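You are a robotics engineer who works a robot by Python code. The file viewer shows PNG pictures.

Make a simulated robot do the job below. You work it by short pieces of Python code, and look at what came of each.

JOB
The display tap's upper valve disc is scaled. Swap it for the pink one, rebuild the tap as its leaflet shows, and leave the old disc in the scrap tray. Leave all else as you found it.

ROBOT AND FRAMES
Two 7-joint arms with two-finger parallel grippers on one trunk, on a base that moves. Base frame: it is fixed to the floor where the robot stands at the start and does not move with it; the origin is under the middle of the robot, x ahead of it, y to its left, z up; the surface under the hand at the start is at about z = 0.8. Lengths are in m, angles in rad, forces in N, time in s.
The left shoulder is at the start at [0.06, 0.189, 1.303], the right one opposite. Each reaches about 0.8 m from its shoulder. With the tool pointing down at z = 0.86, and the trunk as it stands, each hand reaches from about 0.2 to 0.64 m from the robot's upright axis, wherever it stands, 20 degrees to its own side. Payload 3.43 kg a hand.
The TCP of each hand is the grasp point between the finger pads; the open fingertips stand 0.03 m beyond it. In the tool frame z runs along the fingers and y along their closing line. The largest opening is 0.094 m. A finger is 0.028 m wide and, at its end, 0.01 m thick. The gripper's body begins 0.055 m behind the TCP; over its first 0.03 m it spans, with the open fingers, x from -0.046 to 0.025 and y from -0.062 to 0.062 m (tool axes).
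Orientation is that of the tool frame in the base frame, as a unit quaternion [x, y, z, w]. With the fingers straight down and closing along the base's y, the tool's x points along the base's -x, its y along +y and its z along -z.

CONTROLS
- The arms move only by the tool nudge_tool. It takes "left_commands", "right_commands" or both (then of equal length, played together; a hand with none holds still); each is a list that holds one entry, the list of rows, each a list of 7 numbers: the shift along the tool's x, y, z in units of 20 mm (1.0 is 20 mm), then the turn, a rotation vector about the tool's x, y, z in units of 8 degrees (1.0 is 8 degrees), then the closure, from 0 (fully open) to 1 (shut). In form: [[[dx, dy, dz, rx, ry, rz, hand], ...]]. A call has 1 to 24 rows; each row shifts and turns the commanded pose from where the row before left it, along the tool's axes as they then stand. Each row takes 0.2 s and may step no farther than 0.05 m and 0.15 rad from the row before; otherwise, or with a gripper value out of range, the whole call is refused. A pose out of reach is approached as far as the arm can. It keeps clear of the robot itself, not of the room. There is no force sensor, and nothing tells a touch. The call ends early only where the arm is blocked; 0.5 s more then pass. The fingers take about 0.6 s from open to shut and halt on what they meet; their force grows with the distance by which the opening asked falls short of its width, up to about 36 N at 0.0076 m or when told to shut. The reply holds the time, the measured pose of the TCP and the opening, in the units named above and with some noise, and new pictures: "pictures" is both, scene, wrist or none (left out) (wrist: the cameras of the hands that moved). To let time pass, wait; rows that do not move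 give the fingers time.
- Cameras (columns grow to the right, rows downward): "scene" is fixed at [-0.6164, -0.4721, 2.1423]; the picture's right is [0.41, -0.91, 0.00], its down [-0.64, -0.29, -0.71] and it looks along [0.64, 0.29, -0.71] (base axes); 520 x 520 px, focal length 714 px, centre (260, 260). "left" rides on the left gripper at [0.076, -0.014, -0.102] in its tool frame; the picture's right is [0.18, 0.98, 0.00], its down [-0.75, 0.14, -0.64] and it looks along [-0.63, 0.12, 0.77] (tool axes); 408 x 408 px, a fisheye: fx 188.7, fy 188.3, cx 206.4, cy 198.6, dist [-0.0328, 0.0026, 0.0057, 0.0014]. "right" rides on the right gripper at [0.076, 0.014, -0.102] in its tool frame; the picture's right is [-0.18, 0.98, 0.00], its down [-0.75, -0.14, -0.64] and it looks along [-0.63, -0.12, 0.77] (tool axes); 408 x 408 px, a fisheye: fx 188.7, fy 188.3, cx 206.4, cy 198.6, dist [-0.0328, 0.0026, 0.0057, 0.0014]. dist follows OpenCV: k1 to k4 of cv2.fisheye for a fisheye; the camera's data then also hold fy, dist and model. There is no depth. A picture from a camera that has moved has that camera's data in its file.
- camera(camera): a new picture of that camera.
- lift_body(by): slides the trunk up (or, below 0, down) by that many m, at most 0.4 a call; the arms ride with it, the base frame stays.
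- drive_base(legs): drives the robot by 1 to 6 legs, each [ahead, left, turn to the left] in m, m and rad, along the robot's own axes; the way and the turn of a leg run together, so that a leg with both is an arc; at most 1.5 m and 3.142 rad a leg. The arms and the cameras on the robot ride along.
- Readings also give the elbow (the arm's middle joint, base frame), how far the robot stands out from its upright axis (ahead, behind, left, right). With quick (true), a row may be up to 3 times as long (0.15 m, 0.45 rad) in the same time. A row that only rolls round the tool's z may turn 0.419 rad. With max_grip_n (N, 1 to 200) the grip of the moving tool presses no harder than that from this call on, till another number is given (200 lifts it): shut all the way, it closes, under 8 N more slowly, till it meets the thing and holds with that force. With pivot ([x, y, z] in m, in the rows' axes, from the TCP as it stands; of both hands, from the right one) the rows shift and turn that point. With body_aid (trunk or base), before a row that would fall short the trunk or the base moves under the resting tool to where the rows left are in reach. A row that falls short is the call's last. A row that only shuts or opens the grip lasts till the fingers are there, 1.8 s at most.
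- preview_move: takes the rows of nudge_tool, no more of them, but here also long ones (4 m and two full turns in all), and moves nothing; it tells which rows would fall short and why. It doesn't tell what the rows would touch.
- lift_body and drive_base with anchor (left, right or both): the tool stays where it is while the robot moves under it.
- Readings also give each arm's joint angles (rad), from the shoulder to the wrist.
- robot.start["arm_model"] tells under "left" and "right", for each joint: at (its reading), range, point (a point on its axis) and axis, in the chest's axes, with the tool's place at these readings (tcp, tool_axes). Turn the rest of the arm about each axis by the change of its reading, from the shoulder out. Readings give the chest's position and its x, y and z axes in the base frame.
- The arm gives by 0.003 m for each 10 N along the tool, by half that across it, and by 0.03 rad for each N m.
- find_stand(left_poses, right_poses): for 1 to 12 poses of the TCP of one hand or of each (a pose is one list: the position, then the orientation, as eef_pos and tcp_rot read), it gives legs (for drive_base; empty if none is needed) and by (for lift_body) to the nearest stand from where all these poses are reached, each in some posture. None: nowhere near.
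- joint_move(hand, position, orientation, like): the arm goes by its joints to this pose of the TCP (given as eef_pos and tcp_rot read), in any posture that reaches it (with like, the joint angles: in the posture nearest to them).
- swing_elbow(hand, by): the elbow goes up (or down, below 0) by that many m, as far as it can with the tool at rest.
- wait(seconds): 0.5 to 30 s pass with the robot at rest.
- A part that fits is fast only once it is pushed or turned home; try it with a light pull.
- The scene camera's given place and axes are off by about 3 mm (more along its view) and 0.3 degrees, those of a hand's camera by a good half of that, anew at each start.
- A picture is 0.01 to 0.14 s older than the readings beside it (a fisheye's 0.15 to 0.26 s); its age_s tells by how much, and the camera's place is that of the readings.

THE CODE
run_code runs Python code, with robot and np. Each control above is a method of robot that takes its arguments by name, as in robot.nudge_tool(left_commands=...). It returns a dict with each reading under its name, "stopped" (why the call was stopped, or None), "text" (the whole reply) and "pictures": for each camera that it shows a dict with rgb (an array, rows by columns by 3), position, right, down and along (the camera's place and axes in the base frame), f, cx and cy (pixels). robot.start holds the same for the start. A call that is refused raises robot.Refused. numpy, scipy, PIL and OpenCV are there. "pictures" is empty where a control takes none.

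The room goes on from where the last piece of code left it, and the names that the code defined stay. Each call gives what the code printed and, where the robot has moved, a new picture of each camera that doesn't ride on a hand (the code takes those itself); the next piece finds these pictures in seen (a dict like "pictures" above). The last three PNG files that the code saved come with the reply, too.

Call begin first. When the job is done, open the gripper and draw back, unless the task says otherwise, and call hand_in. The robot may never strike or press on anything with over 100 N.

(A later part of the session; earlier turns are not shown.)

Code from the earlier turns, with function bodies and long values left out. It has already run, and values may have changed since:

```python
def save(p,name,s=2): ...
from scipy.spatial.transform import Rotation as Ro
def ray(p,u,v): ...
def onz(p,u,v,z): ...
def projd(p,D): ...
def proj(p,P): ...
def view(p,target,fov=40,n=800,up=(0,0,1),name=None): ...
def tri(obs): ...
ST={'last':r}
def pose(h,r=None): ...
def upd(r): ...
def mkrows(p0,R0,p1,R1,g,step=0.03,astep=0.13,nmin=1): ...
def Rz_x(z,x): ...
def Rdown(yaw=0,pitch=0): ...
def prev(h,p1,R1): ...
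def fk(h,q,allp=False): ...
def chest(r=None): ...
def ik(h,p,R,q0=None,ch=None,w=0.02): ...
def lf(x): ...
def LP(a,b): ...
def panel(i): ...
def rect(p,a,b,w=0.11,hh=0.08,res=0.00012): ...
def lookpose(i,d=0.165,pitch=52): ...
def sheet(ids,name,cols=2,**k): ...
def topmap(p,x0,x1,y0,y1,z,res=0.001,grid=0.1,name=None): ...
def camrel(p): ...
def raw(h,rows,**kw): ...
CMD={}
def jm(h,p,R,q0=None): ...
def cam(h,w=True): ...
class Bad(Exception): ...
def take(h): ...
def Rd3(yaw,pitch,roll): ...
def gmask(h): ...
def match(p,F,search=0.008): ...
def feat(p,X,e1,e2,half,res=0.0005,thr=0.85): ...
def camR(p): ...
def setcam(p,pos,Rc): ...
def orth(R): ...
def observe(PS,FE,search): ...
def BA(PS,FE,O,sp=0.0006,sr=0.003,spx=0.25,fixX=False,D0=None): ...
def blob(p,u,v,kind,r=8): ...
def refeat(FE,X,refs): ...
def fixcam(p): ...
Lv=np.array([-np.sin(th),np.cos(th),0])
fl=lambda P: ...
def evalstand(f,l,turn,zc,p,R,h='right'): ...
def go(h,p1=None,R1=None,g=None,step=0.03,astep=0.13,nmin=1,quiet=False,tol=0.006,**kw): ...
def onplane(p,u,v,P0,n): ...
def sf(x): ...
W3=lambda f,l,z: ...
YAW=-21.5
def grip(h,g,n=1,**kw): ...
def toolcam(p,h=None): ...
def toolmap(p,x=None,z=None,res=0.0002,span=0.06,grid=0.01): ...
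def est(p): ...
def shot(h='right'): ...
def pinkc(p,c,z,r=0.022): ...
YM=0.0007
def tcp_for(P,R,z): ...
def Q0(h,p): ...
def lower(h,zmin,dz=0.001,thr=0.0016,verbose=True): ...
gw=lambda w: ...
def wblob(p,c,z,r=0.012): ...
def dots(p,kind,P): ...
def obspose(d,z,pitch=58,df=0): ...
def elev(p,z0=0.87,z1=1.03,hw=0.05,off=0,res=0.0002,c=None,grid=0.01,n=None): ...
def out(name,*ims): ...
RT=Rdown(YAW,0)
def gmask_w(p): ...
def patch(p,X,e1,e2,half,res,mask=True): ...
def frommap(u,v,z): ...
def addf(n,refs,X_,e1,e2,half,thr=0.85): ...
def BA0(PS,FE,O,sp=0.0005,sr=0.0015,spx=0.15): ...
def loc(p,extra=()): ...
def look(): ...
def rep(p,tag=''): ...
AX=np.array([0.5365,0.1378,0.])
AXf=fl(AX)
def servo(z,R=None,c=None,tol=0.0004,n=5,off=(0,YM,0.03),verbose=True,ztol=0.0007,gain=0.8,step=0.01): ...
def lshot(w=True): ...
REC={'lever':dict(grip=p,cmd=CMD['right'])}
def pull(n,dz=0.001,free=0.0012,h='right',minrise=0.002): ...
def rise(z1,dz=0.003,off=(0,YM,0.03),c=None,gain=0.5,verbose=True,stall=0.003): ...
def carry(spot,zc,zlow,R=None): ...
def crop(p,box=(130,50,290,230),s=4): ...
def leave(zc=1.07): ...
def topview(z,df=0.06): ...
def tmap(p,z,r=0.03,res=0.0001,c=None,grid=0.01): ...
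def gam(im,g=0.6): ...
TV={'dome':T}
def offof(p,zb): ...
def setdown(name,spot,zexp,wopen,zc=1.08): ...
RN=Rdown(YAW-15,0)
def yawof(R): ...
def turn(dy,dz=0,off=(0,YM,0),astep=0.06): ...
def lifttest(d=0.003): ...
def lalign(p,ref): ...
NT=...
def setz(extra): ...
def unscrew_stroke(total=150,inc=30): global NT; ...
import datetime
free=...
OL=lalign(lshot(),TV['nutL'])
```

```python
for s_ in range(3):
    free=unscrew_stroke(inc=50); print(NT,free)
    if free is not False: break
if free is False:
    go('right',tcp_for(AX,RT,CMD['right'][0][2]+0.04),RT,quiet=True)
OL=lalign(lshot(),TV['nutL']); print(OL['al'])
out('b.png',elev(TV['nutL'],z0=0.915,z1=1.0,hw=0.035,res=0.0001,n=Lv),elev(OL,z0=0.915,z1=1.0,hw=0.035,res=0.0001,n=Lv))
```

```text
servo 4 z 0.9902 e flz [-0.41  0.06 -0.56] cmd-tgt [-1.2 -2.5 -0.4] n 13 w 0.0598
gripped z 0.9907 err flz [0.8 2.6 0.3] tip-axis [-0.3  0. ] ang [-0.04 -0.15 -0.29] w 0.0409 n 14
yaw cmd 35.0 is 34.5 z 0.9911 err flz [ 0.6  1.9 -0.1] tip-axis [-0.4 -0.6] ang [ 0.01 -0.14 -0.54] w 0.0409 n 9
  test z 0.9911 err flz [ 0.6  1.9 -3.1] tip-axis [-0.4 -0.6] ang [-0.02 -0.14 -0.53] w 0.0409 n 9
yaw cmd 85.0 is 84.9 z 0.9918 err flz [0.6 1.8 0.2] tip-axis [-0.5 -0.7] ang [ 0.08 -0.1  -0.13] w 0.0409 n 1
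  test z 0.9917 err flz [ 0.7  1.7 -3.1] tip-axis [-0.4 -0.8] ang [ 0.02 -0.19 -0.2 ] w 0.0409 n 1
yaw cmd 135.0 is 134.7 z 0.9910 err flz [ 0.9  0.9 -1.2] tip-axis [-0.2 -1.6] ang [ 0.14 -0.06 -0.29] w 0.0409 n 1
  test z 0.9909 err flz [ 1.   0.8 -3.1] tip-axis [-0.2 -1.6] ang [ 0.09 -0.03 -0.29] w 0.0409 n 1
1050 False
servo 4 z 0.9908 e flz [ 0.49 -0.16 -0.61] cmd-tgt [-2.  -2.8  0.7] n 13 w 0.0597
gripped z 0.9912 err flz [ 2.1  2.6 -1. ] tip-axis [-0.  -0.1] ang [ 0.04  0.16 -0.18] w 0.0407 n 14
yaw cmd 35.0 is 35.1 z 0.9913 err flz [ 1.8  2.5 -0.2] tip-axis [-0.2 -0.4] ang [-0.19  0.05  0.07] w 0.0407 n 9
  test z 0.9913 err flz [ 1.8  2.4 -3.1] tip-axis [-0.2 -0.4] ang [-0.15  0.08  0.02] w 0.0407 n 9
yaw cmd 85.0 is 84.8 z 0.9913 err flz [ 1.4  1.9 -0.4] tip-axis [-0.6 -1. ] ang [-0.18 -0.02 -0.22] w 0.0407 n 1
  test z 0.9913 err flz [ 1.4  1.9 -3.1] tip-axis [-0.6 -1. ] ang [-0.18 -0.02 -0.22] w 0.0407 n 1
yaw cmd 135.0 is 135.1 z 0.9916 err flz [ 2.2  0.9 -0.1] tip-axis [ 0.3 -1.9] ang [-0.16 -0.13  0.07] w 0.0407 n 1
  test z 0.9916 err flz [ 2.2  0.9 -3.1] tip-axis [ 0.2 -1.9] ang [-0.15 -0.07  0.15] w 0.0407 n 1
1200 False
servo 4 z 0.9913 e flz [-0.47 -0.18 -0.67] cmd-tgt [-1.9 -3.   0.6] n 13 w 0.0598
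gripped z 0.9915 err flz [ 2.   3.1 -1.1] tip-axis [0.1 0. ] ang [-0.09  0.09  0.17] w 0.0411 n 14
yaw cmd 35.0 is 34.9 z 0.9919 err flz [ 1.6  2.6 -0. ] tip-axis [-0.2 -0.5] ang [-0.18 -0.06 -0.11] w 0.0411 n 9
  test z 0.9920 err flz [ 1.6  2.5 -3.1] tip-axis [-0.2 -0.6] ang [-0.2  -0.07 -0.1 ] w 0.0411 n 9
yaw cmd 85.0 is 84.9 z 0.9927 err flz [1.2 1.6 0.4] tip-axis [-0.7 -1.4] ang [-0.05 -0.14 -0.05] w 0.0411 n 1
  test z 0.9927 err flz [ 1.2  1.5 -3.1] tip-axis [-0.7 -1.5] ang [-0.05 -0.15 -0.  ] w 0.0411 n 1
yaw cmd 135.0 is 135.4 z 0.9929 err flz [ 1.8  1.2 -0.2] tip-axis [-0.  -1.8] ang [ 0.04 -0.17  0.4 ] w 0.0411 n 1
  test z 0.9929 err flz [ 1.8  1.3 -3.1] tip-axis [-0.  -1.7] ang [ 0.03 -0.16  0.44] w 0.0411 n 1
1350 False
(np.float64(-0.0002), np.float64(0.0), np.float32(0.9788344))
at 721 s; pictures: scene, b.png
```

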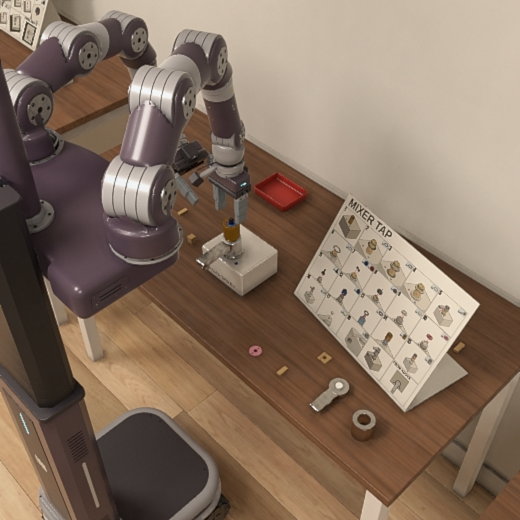

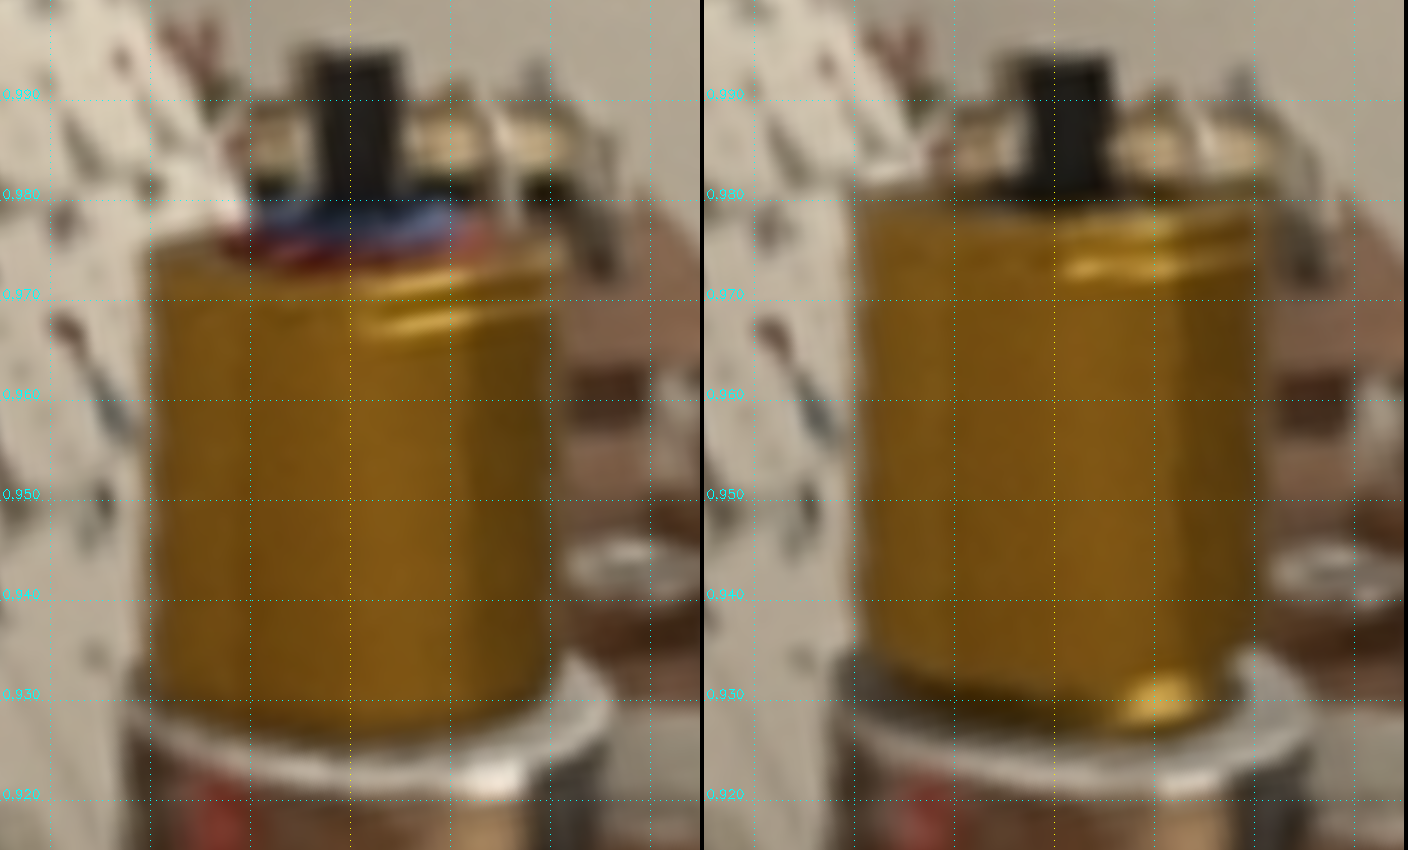

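```python
BIAS=np.zeros(3)
def servo(z,R=None,c=None,tol=0.0004,n=5,off=(0,YM,0.03),verbose=True,ztol=0.0007,gain=0.7,step=0.01):
    "bring the tool point off onto the vertical through c, TCP at height z"
    R=CMD['right'][1] if R is None else R; c=AX if c is None else c; off=np.array(off)
    tgt=np.array([c[0],c[1],0])-R@off; tgt[2]=z
    go('right',tgt,R,quiet=True,step=step,tol=0.008)
    for i in range(n):
        p=look(); e=p['P']+p['Rt']@off-np.array([c[0],c[1],0]); e[2]=p['P'][2]-z
        if np.hypot(*e[:2])<tol and abs(e[2])<ztol or i==n-1: break
        d=-gain*e
        if abs(e[2])<ztol*0.6: d[2]=0
        go('right',CMD['right'][0]+d,quiet=True,tol=0.008)
    if verbose: print('servo',i,'z %.4f'%p['P'][2],'e flz',(fl(e)*1000).round(2),'cmd-tgt',(fl(CMD['right'][0]-tgt)*1000).round(1),'n',p['nlm'],'w',p['w'])
    q=CMD['right'][0].copy(); q[:2]=tgt[:2]; CMD['right']=(q,CMD['right'][1])
    return p
CMD['right']=(CMD['right'][0]+W3(0.0018,0.0028,0),CMD['right'][1])
for s_ in range(3):
    free=unscrew_stroke(inc=50); print(NT,free)
    if free is not False: break
if free is False:
    go('right',tcp_for(AX,RT,CMD['right'][0][2]+0.04),RT,quiet=True)
OL=lalign(lshot(),TV['nutL']); print(OL['al'])
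out('b.png',elev(TV['nutL'],z0=0.915,z1=1.0,hw=0.035,res=0.0001,n=Lv),elev(OL,z0=0.915,z1=1.0,hw=0.035,res=0.0001,n=Lv))
```

```text
servo 4 z 0.9929 e flz [-0.05  0.43  0.23] cmd-tgt [-1.4 -0.4  0. ] n 13 w 0.06
gripped z 0.9932 err flz [-0.1  0.1  0.6] tip-axis [-0.2  0. ] ang [-0.07  0.15  0.16] w 0.0409 n 14
yaw cmd 35.0 is 35.0 z 0.9934 err flz [-0.4 -0.4 -0.2] tip-axis [-0.4 -0.5] ang [-0.21 -0.02 -0.02] w 0.0409 n 9
  test z 0.9934 err flz [-0.4 -0.4 -3.1] tip-axis [-0.4 -0.5] ang [-0.22 -0.02 -0.02] w 0.0409 n 9
yaw cmd 85.0 is 85.1 z 0.9939 err flz [-0.1 -1.   0.1] tip-axis [-0.2 -1.1] ang [-0.29  0.05  0.12] w 0.0409 n 1
  test z 0.9962 err flz [ 0.4 -0.6 -0.8] tip-axis [ 0.4 -0.8] ang [-0.26 -0.02  0.11] w 0.0409 n 1
FREE at 1450
1450 True
(np.float64(0.0), np.float64(-0.0006000000000000001), np.float32(0.9790436))
at 742 s; pictures: scene, b.png
```

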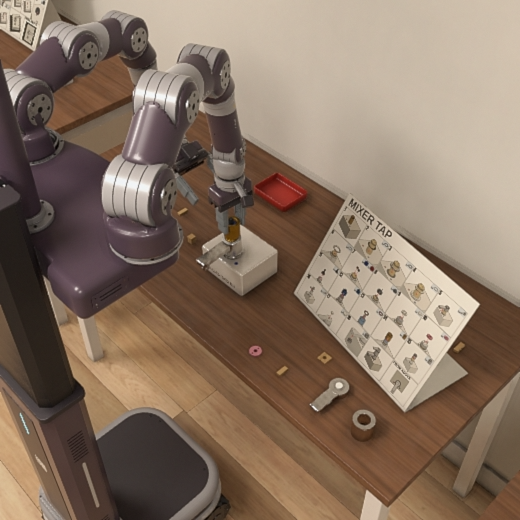

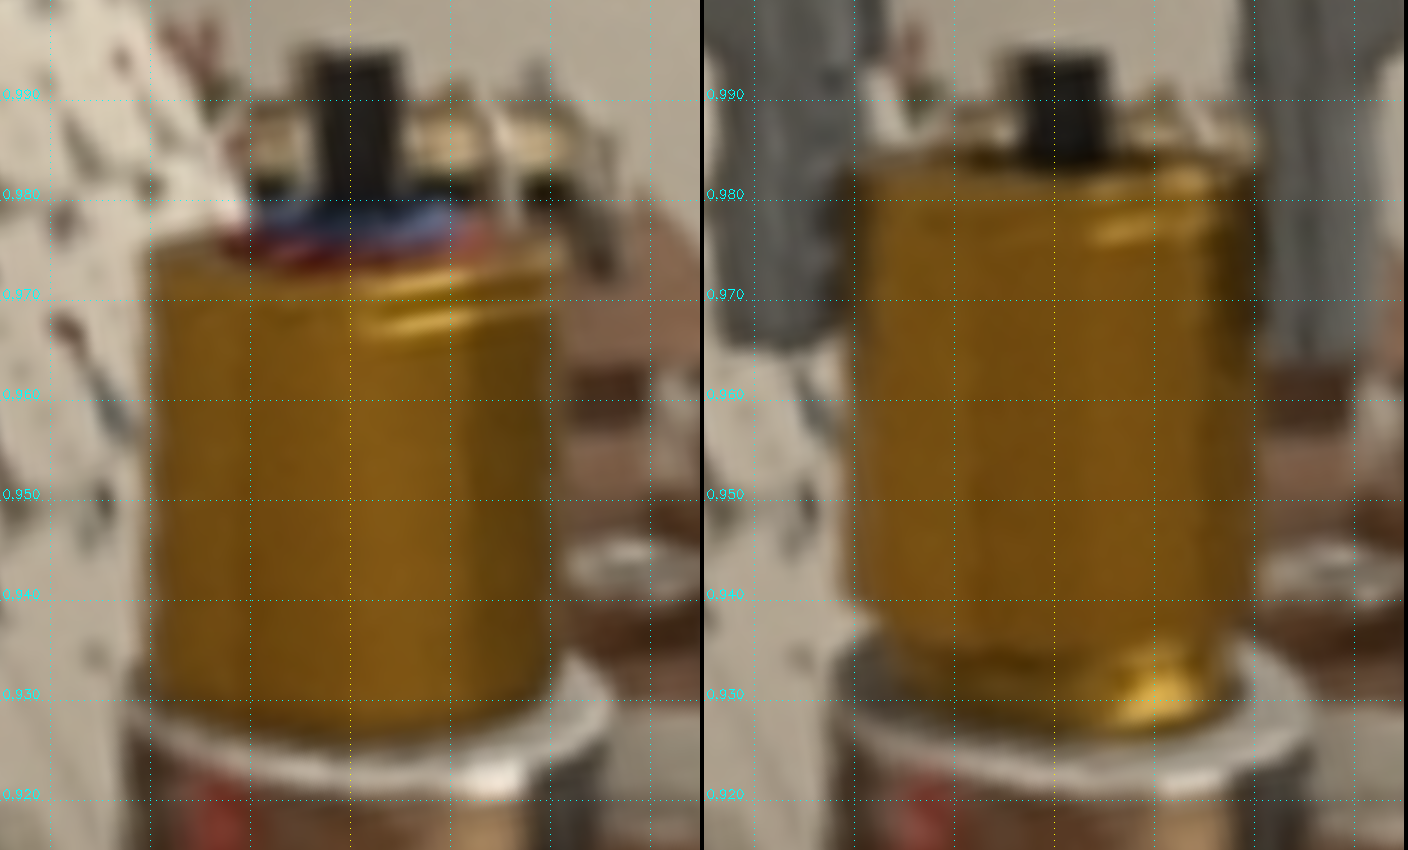

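```python
p=look(); o=np.array([0,YM,0.05]); cN=AX+W3(-0.0002,-0.0009,0)
REC['nut']['free']=p
ims=[]
for z1 in (1.006,1.018):
    p=rise(z1,dz=0.003,off=o,c=cN,gain=0.4); OL=lalign(lshot(False),TV['nutL']); ims.append(elev(OL,z0=0.915,z1=1.02,hw=0.035,res=0.000125,n=Lv))
out('a.png',*ims); save(p,'b.png')
```

```text
z 0.9988 err flz [ 0.3  0.2 -1.2] tip-axis [0.1 0.1] ang [-0.23 -0.04  0.16] w 0.0409 n 1
 z 1.0034 err flz [ 0.3 -0.7  0.4] tip-axis [ 0.  -1.1] ang [-0.17 -0.1   0.07] w 0.0409 n 1
 z 1.0070 err flz [-0.1  0.3  1. ] tip-axis [-0.4 -0.1] ang [-0.3  -0.09  0.02] w 0.0409 n 1
 z 1.0094 err flz [ 0.5 -0.1  0.4] tip-axis [ 0.2 -0.7] ang [-0.19 -0.09  0.04] w 0.0409 n 1
 z 1.0121 err flz [-0.6  0.5  0.1] tip-axis [-1.1 -0.2] ang [-0.21 -0.08  0.11] w 0.0409 n 1
 z 1.0162 err flz [ 0.  -0.5  1.2] tip-axis [-0.1 -1.4] ang [-0.17 -0.03  0.08] w 0.0409 n 1
 z 1.0180 err flz [ 0.8 -0.2 -0. ] tip-axis [ 0.6 -0.9] ang [-0.23 -0.11  0.1 ] w 0.0409 n 1
at 751 s; pictures: scene, a.png, b.png
```

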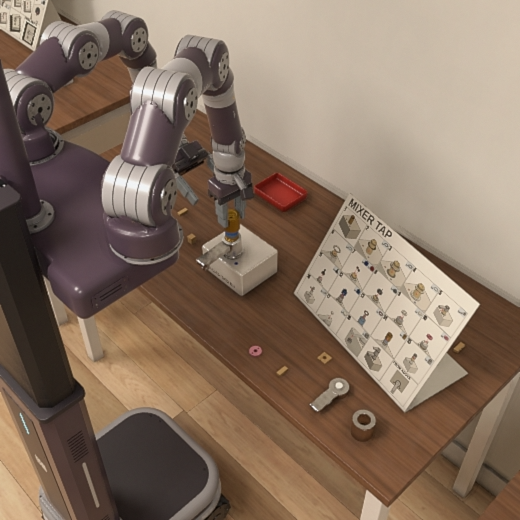

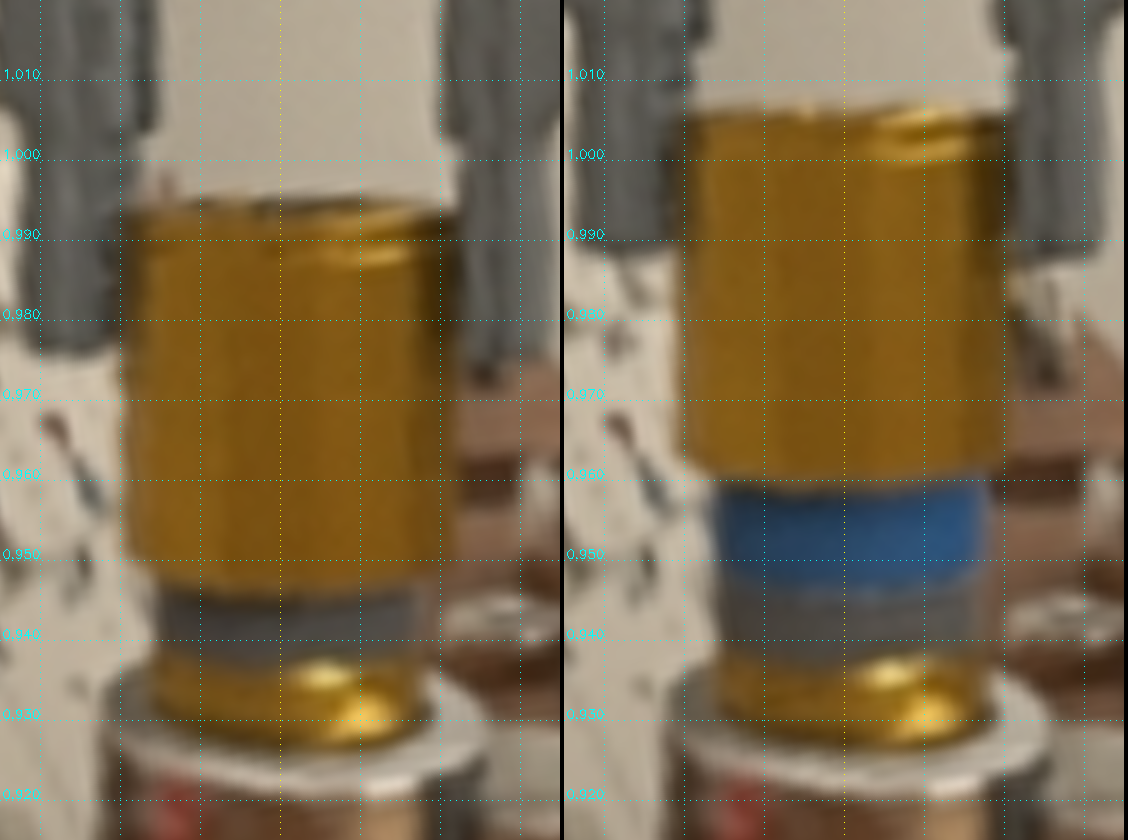

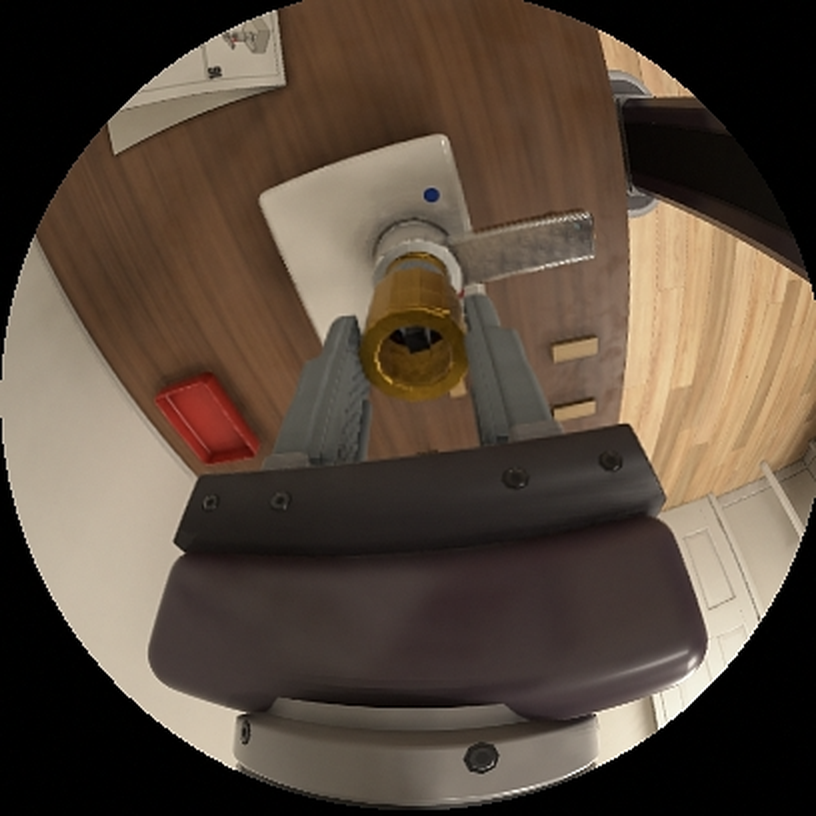

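```python
p=rise(1.036,dz=0.003,off=o,c=cN,gain=0.4,verbose=False); rep(p)
p=rise(1.064,dz=0.007,off=o,c=cN,gain=0.4,verbose=False); rep(p)
OL=lalign(lshot(False),TV['nutL']); TV['ringL']=OL
out('a.png',elev(OL,z0=0.915,z1=1.03,hw=0.035,res=0.000125,n=Lv),elev(OL,z0=0.915,z1=1.03,hw=0.035,res=0.000125,n=Lv,off=0.014))
```

```text
z 1.0361 err flz [-0.3 -0.   0.1] tip-axis [-0.8 -0.9] ang [-0.26 -0.07  0.12] w 0.0409 n 1
 z 1.0638 err flz [ 0.2  0.5 -0.2] tip-axis [ 0.7 -0.7] ang [-0.2  -0.04  0.13] w 0.0409 n 1
at 762 s; pictures: scene, a.png
```

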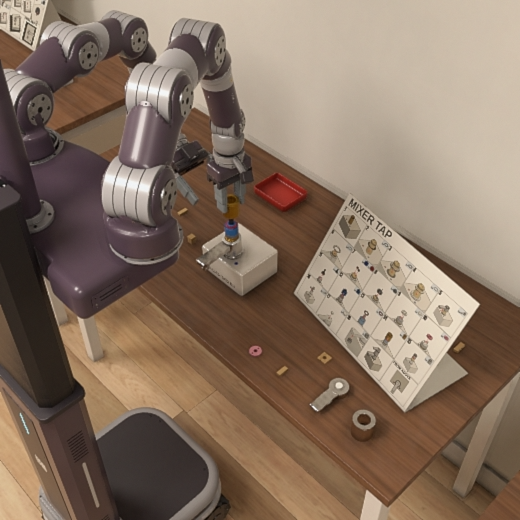

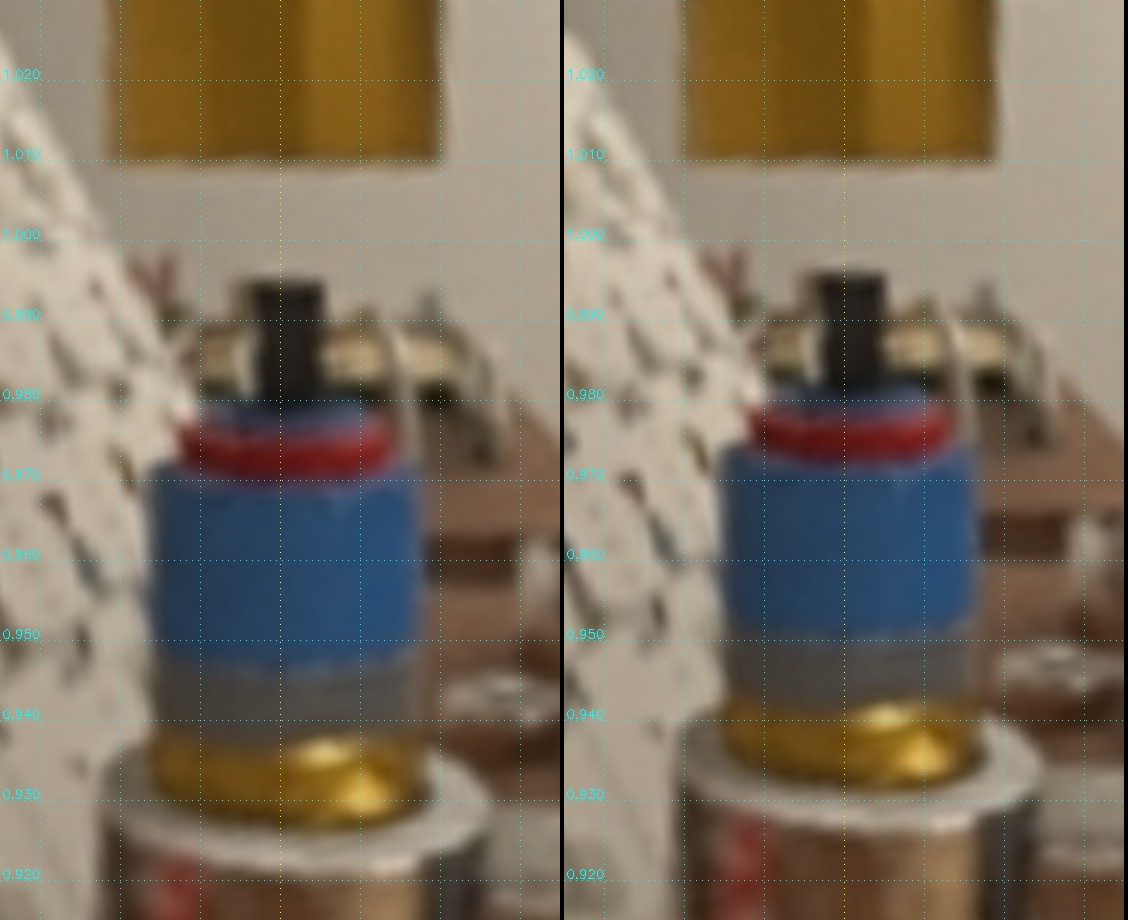

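```python
go('right',[*CMD['right'][0][:2],1.08],quiet=True); go('right',None,RT,quiet=True); REC['nut']['held']=look()
p=setdown('nut',W3(0.42,0.08,0.8),0.8545,0.060); save(REC['nut']['rel'],'b.png')
leave(); go('right',W3(0.42,0.28,1.06),quiet=True)
T=topview(1.035); TV['ring']=T
go('right',tcp_for(AX,RT,1.035),quiet=True); T2_=look(); TV['ring2']=T2_
out('a.png',gam(tmap(T,0.977,r=0.024,res=0.00008)),gam(tmap(T2_,0.977,r=0.024,res=0.00008)))
```

```text
right at [ 0.4197 -0.0794  0.8607] err [-0.1  0.7 -1.8] ang [-0.11  0.02  0.3 ] w 0.0409 j6 0.042
  cmd z 0.8565  z 0.8576 err [-0.   0.5  1.1] ang [-0.07 -0.03  0.3 ] 0.0409
  cmd z 0.8555  z 0.8542 err [ 1.3  0.1 -1.3] ang [-0.03 -0.07  0.33] 0.0409
  cmd z 0.8545  z 0.8542 err [ 1.   0.2 -0.3] ang [-0.05 -0.06  0.35] 0.0409
  cmd z 0.8535  z 0.8542 err [1.  0.2 0.7] ang [-0.05 -0.07  0.34] 0.0409
  cmd z 0.8525  z 0.8542 err [1.1 0.2 1.7] ang [-0.03 -0.02  0.32] 0.0409
hit True
at 789 s; pictures: scene, b.png, a.png
```

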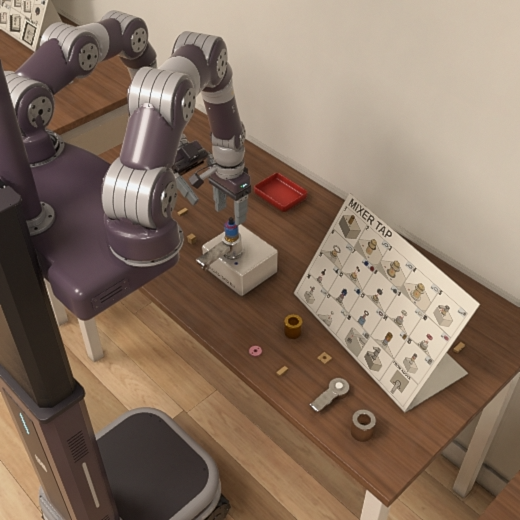

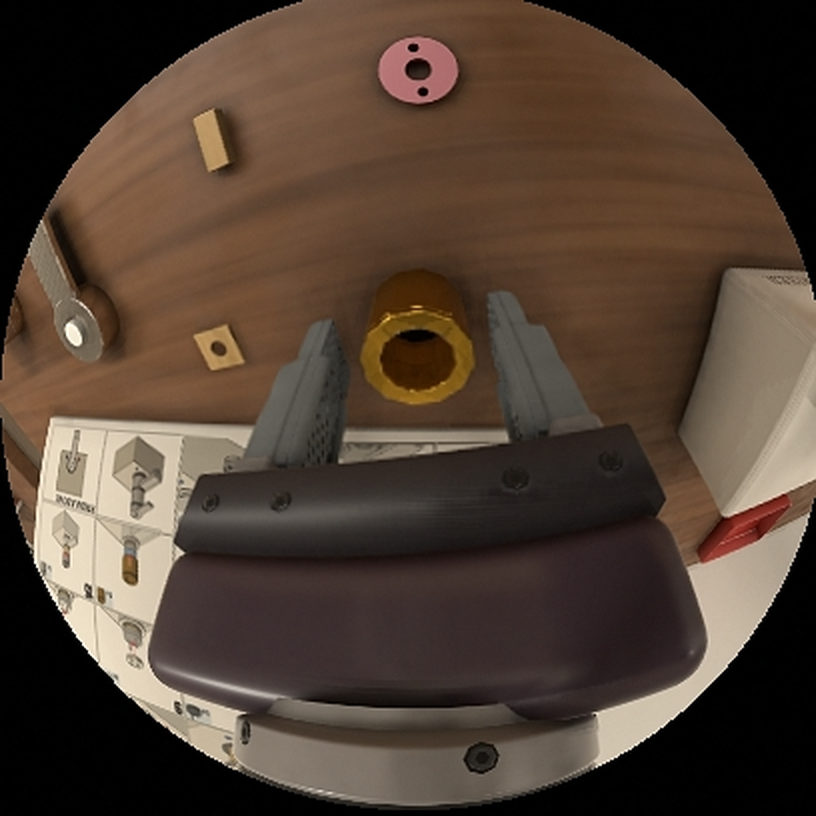

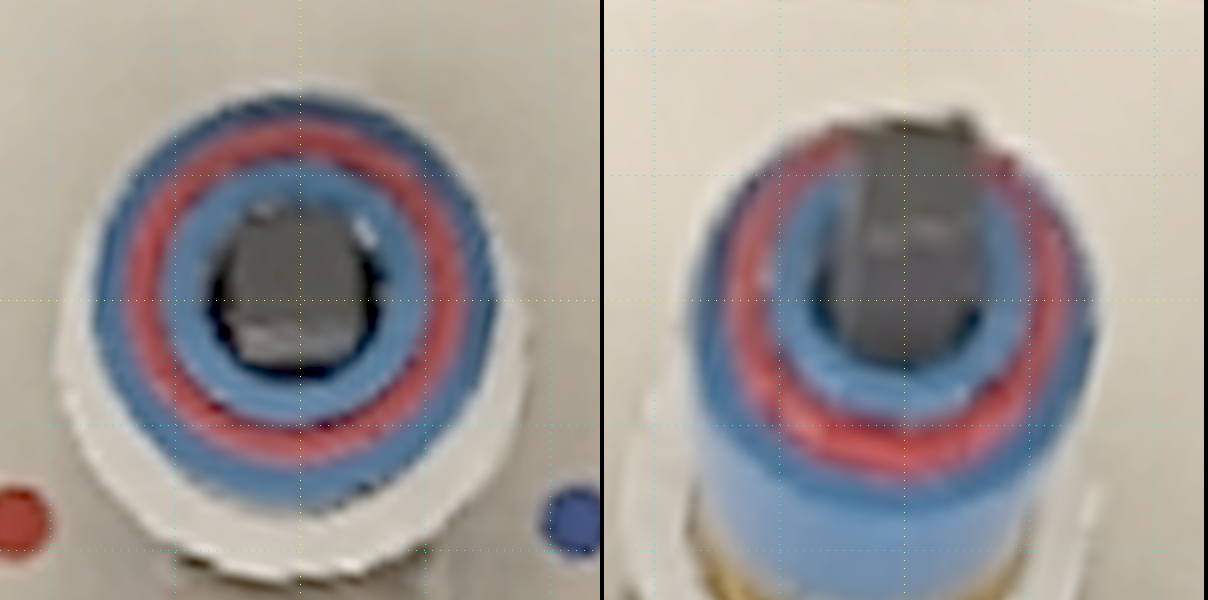

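```python
grip('right',gw(0.052)); servo(1.015,RT,n=2); p=servo(0.985,RT,tol=0.0003,n=7)
print(grip('right',1.0,max_grip_n=14)); p=look(); rep(p,'gripped'); REC['hous']=dict(grip=p,cmd=CMD['right'])
OLa=lalign(lshot(False),TV['nutL'])
p=pull(5)
OL=lalign(lshot(False),TV['nutL']); out('a.png',elev(OLa,z0=0.915,z1=1.0,hw=0.035,res=0.000125,n=Lv),elev(OL,z0=0.915,z1=1.0,hw=0.035,res=0.000125,n=Lv),gam(crop(p,(165,115,250,210),7)))
```

```text
servo 1 z 1.0139 e flz [ 0.3   0.4  -1.13] cmd-tgt [-0.4 -0.7  0.9] n 23 w 0.052
servo 4 z 0.9852 e flz [-0.19  0.18  0.18] cmd-tgt [0.4 0.8 1. ] n 20 w 0.052
0.0332
gripped z 0.9848 err flz [-0.2  0.4 -1.3] tip-axis [-0.3  0.4] ang [-0.1   0.3   0.31] w 0.0332 n 20
pull 1.0 rise 1.2 z 0.9859 err flz [-0.2  0.  -1.1] tip-axis [-0.4 -0. ] ang [-0.09  0.26  0.32] w 0.0332 n 20
pull 2.0 rise 3.0 z 0.9877 err flz [-0.  -0.  -0.3] tip-axis [-0.2 -0.1] ang [-0.09  0.29  0.32] w 0.0332 n 21
at 802 s; pictures: scene, a.png
```

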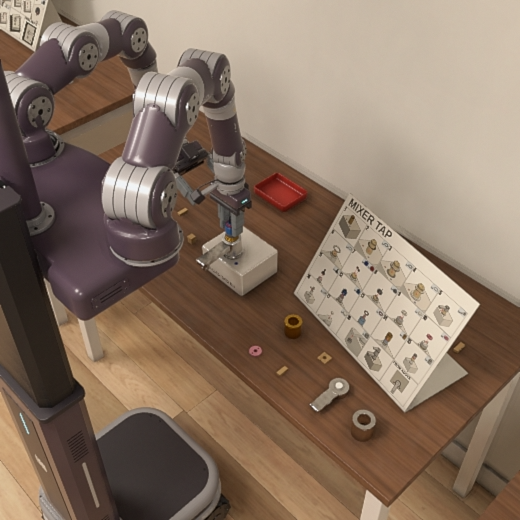

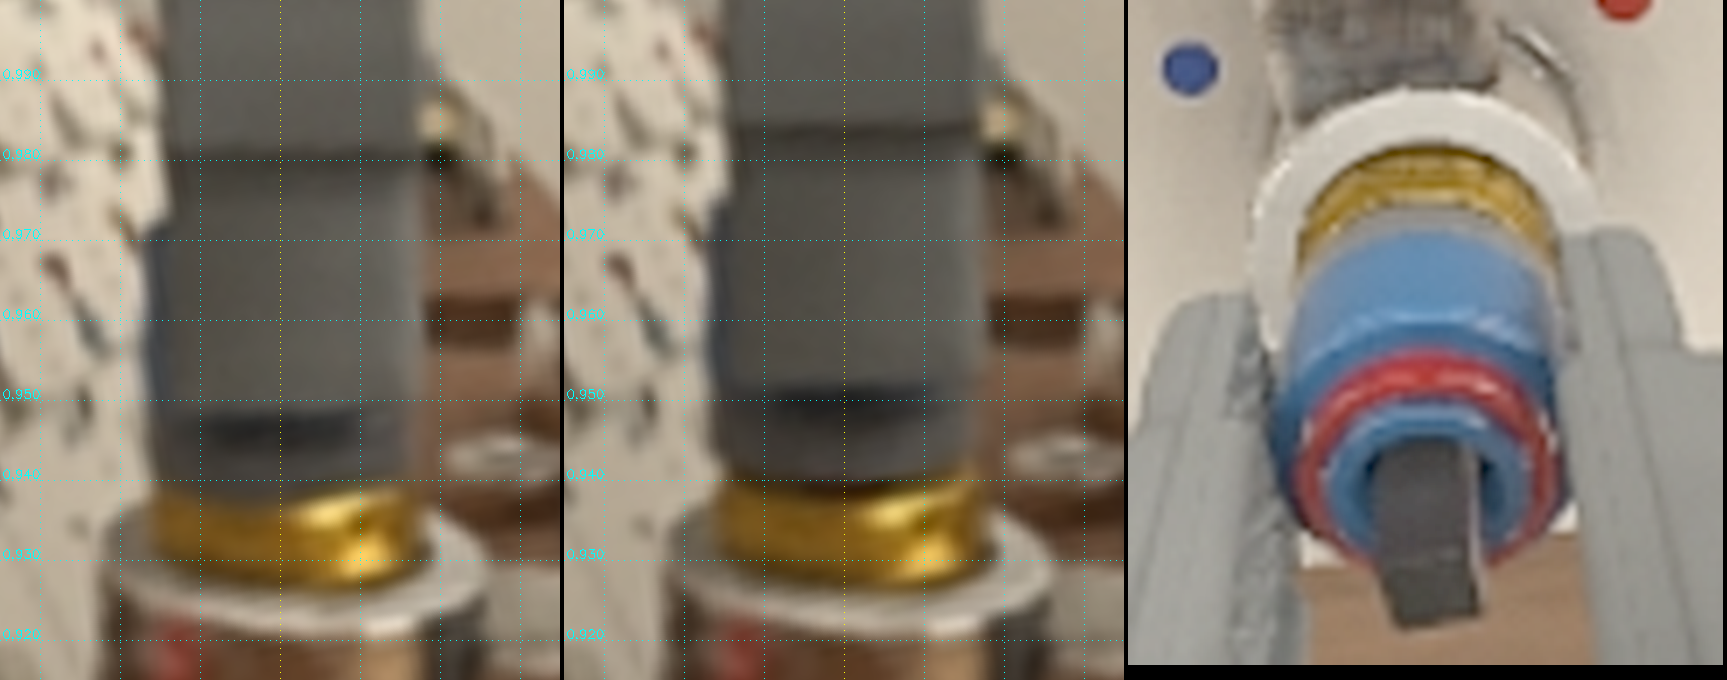

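```python
upd(robot.wait(seconds=2)); p=look(); rep(p)
OL=lalign(lshot(False),TV['nutL'])
out('a.png',gam(crop(REC['hous']['grip'],(175,115,240,210),9)),gam(crop(p,(175,115,240,210),9)))
out('b.png',gam(elev(TV['ringL'],z0=0.92,z1=0.97,hw=0.028,res=0.0001,n=Lv,off=0.017,grid=0.005)),gam(elev(OLa,z0=0.92,z1=0.97,hw=0.028,res=0.0001,n=Lv,off=0.017,grid=0.005)),gam(elev(OL,z0=0.92,z1=0.97,hw=0.028,res=0.0001,n=Lv,off=0.017,grid=0.005)))
```

```text
z 0.9877 err flz [-0.  -0.1 -0.3] tip-axis [-0.2 -0.1] ang [-0.09  0.28  0.32] w 0.0332 n 21
at 804 s; pictures: scene, a.png, b.png
```

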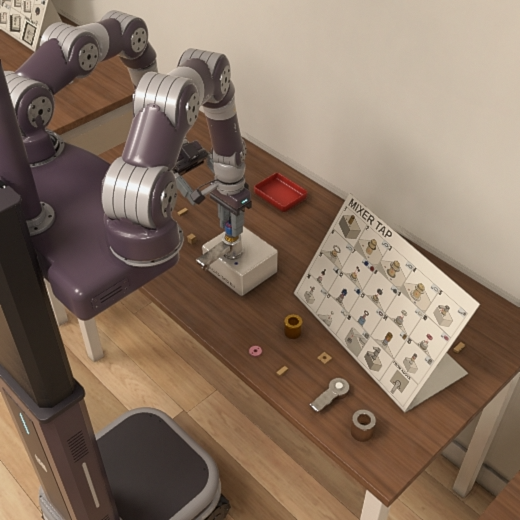

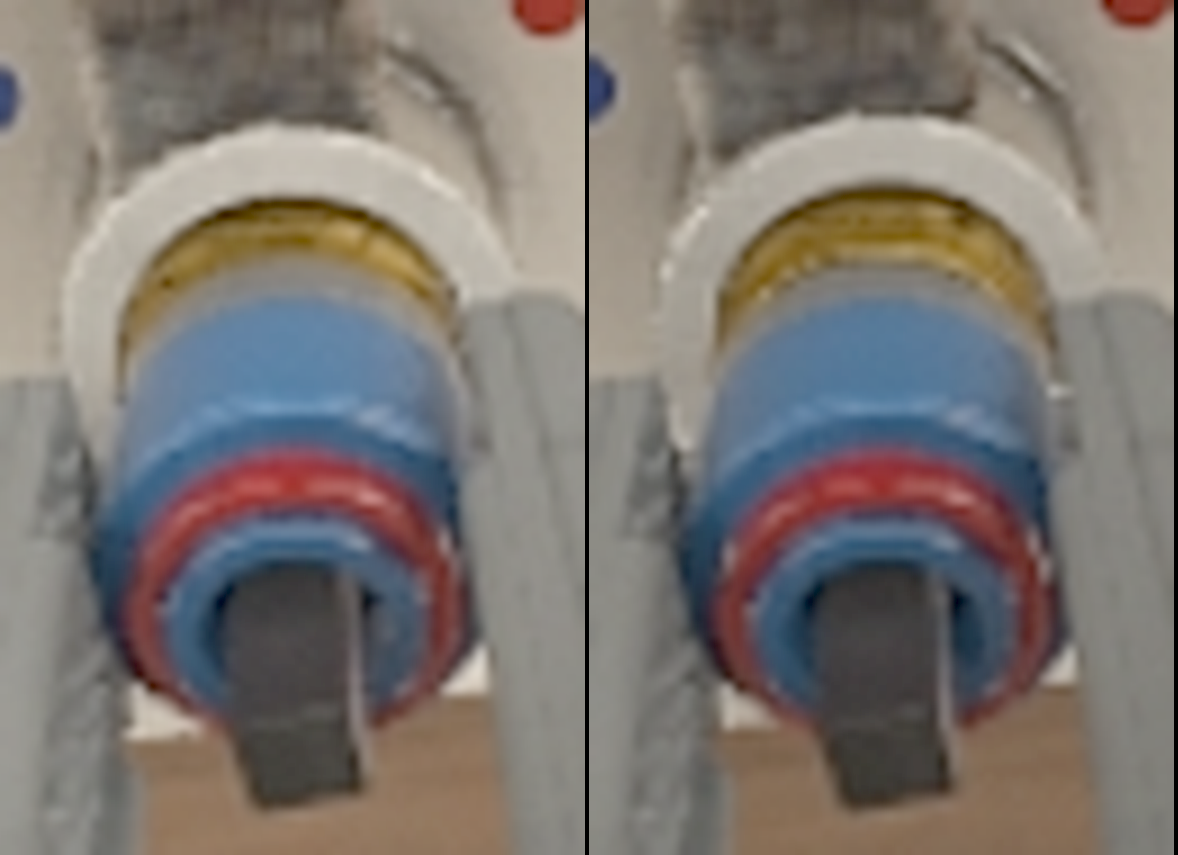

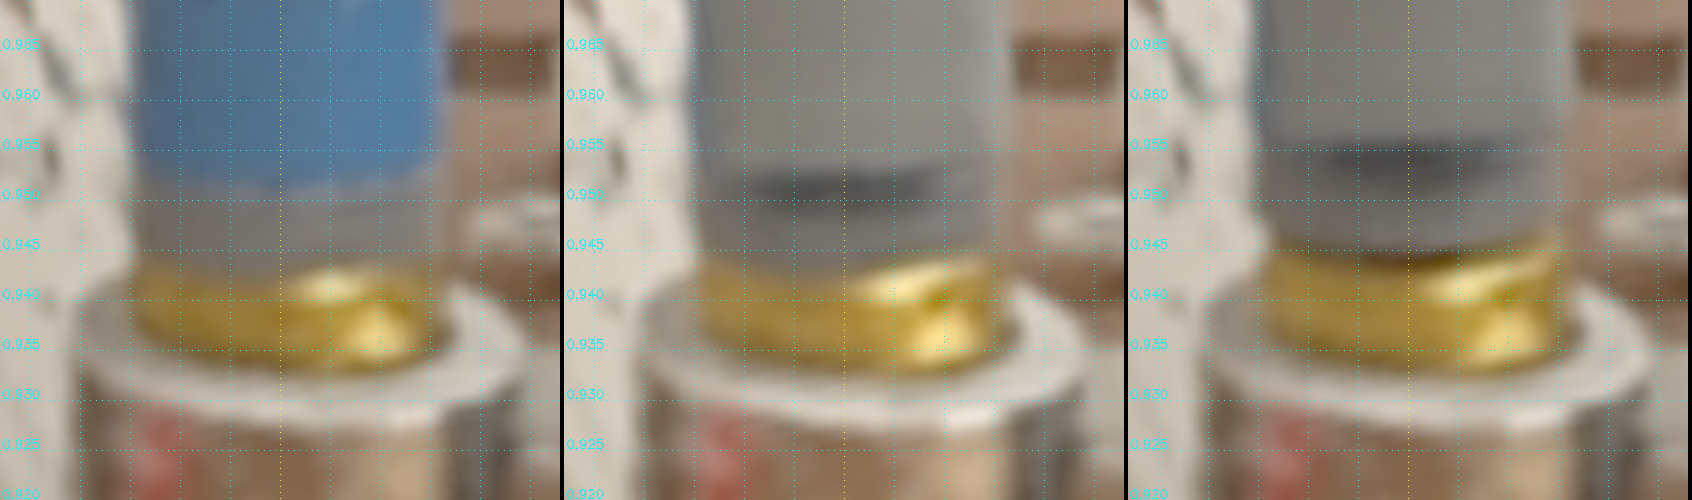

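```python
g0=REC['hous']['grip']; o=offof(g0,0.95); REC['hous']['off']=o
def descend(zmin,off,c=None,dz=0.001,gain=0.5,push=0.0015,verbose=True,dead=0.00015):
    "step down on the axis till blocked by more than push"
    c=AX if c is None else c; p=look(); log=[p]
    while CMD['right'][0][2]-dz>zmin-1e-6:
        e=p['P']+p['Rt']@np.array(off)-c; e[2]=0
        if np.linalg.norm(e)<dead: e*=0
        go('right',CMD['right'][0]-[0,0,dz]-gain*e,quiet=True,tol=0.02); p=look(); log.append(p)
        e=p['P']+p['Rt']@np.array(off)-c
        if verbose: print('  cmd %.4f z %.4f'%(CMD['right'][0][2],p['P'][2]),'part-axis',(fl(e)[:2]*1000).round(2),'lat err',(fl(p['P']-CMD['right'][0])[:2]*1000).round(1),'ang',fl(np.degrees(Ro.from_matrix(p['Rt']@CMD['right'][1].T).as_rotvec())).round(2),p['w'],p['nlm'])
        if p['P'][2]-CMD['right'][0][2]>push and log[-2]['P'][2]-p['P'][2]<0.4*dz: return p,True
    return p,False
p,hit=descend(0.981,o); print(hit,g0['P'])
go('right',CMD['right'][0]+[0,0,0.001],quiet=True); grip('right',gw(0.052))
go('right',CMD['right'][0]+[0,0,0.05],step=0.01,quiet=True); p=look()
OL=lalign(lshot(False),TV['nutL'])
out('a.png',elev(TV['ringL'],z0=0.915,z1=1.0,hw=0.03,res=0.000125,n=Lv),elev(OL,z0=0.915,z1=1.0,hw=0.03,res=0.000125,n=Lv),gam(tmap(p,0.977,r=0.024,res=0.00008)))
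```

```text
cmd 0.9870 z 0.9867 part-axis [-0.13  0.39] lat err [-0.2  0.6] ang [-0.09  0.31  0.31] 0.0332 21
  cmd 0.9860 z 0.9849 part-axis [-0.38 -0.41] lat err [-0.5 -0. ] ang [-0.1   0.3   0.31] 0.0332 20
  cmd 0.9850 z 0.9845 part-axis [-0.19 -0.32] lat err [-0.6 -0.1] ang [-0.08  0.28  0.31] 0.0332 20
  cmd 0.9840 z 0.9844 part-axis [-0.25 -0.07] lat err [-0.8 -0.1] ang [-0.08  0.16  0.28] 0.0332 20
  cmd 0.9830 z 0.9844 part-axis [-0.24  0.03] lat err [-0.9 -0. ] ang [-0.07  0.15  0.29] 0.0332 20
  cmd 0.9820 z 0.9844 part-axis [-0.09  0.15] lat err [-0.8  0.1] ang [-0.06  0.23  0.31] 0.0332 20
True [0.5362 0.1376 0.9848]
at 814 s; pictures: scene, a.png
```

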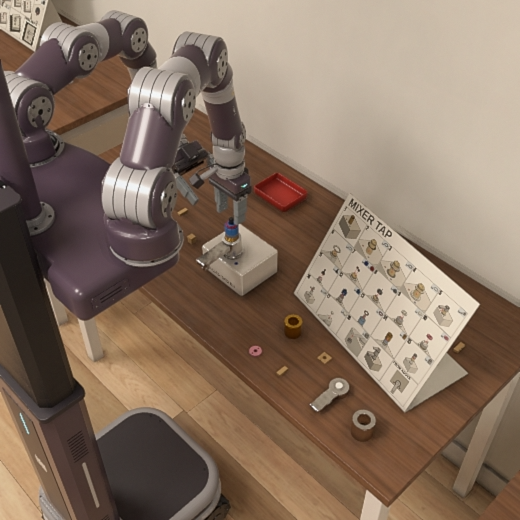

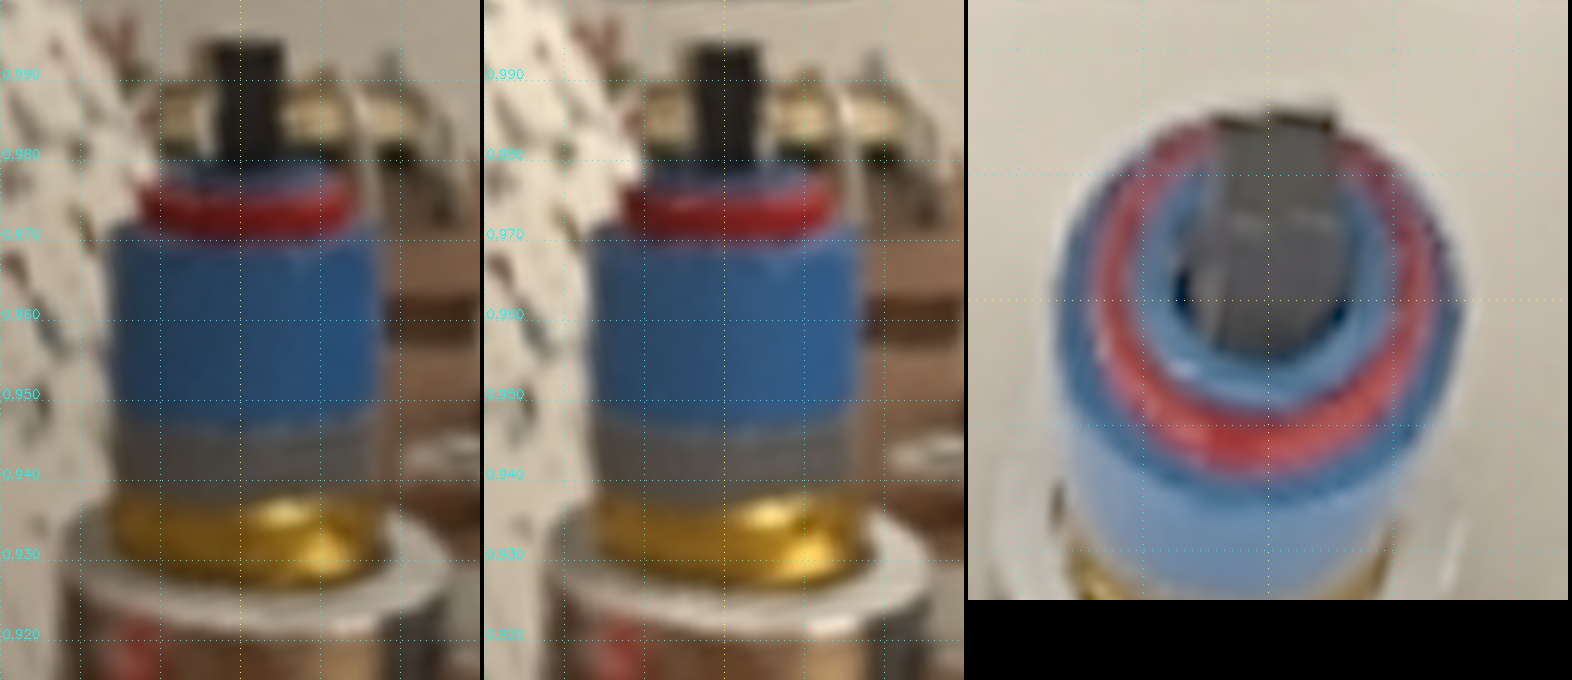

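```python
R90=Rdown(YAW+90,0); RL=Rdown(YAW-90,90)
go('left',W3(AXf[0],AXf[1]+0.125,1.02)); go('left',None,RL); grip('left',1.0,max_grip_n=10)
go('left',W3(AXf[0],AXf[1]+0.10,1.018)); print(ST['last']['left_joint angles'])
go('right',tcp_for(AX,R90,1.035),R90); Y=[shot()]
for p_ in (W3(0.015,0,0.03),W3(-0.015,-0.02,0.0),W3(0,0,-0.005)):
    go('right',tcp_for(AX,R90,1.035)+p_,quiet=True); Y.append(shot())
save(Y[-1],'a.png',3); save(cam('left',False),'b.png')
```

```text
left at [0.5828 0.255  1.0179] err [ 0.5  0.9 -2.1] ang [-0.08  0.09  0.26] w 0.0941 j6 -1.117
left at [0.5833 0.2544 1.0208] err [1.  0.3 0.8] ang [-0.16  0.09 -0.11] w 0.0941 j6 -1.639
left at [0.5724 0.2283 1.0185] err [-0.8 -2.5  0.5] ang [-0.05  0.07  0.  ] w 0.0 j6 -1.618
[0.281, 1.686, 0.206, 1.089, -1.857, -1.618, 0.154]
right at [0.5373 0.1383 1.0348] err [ 0.1  0.8 -0.2] ang [-0.38  0.16  0.15] w 0.052 j6 0.346
at 830 s; pictures: scene, a.png, b.png
```

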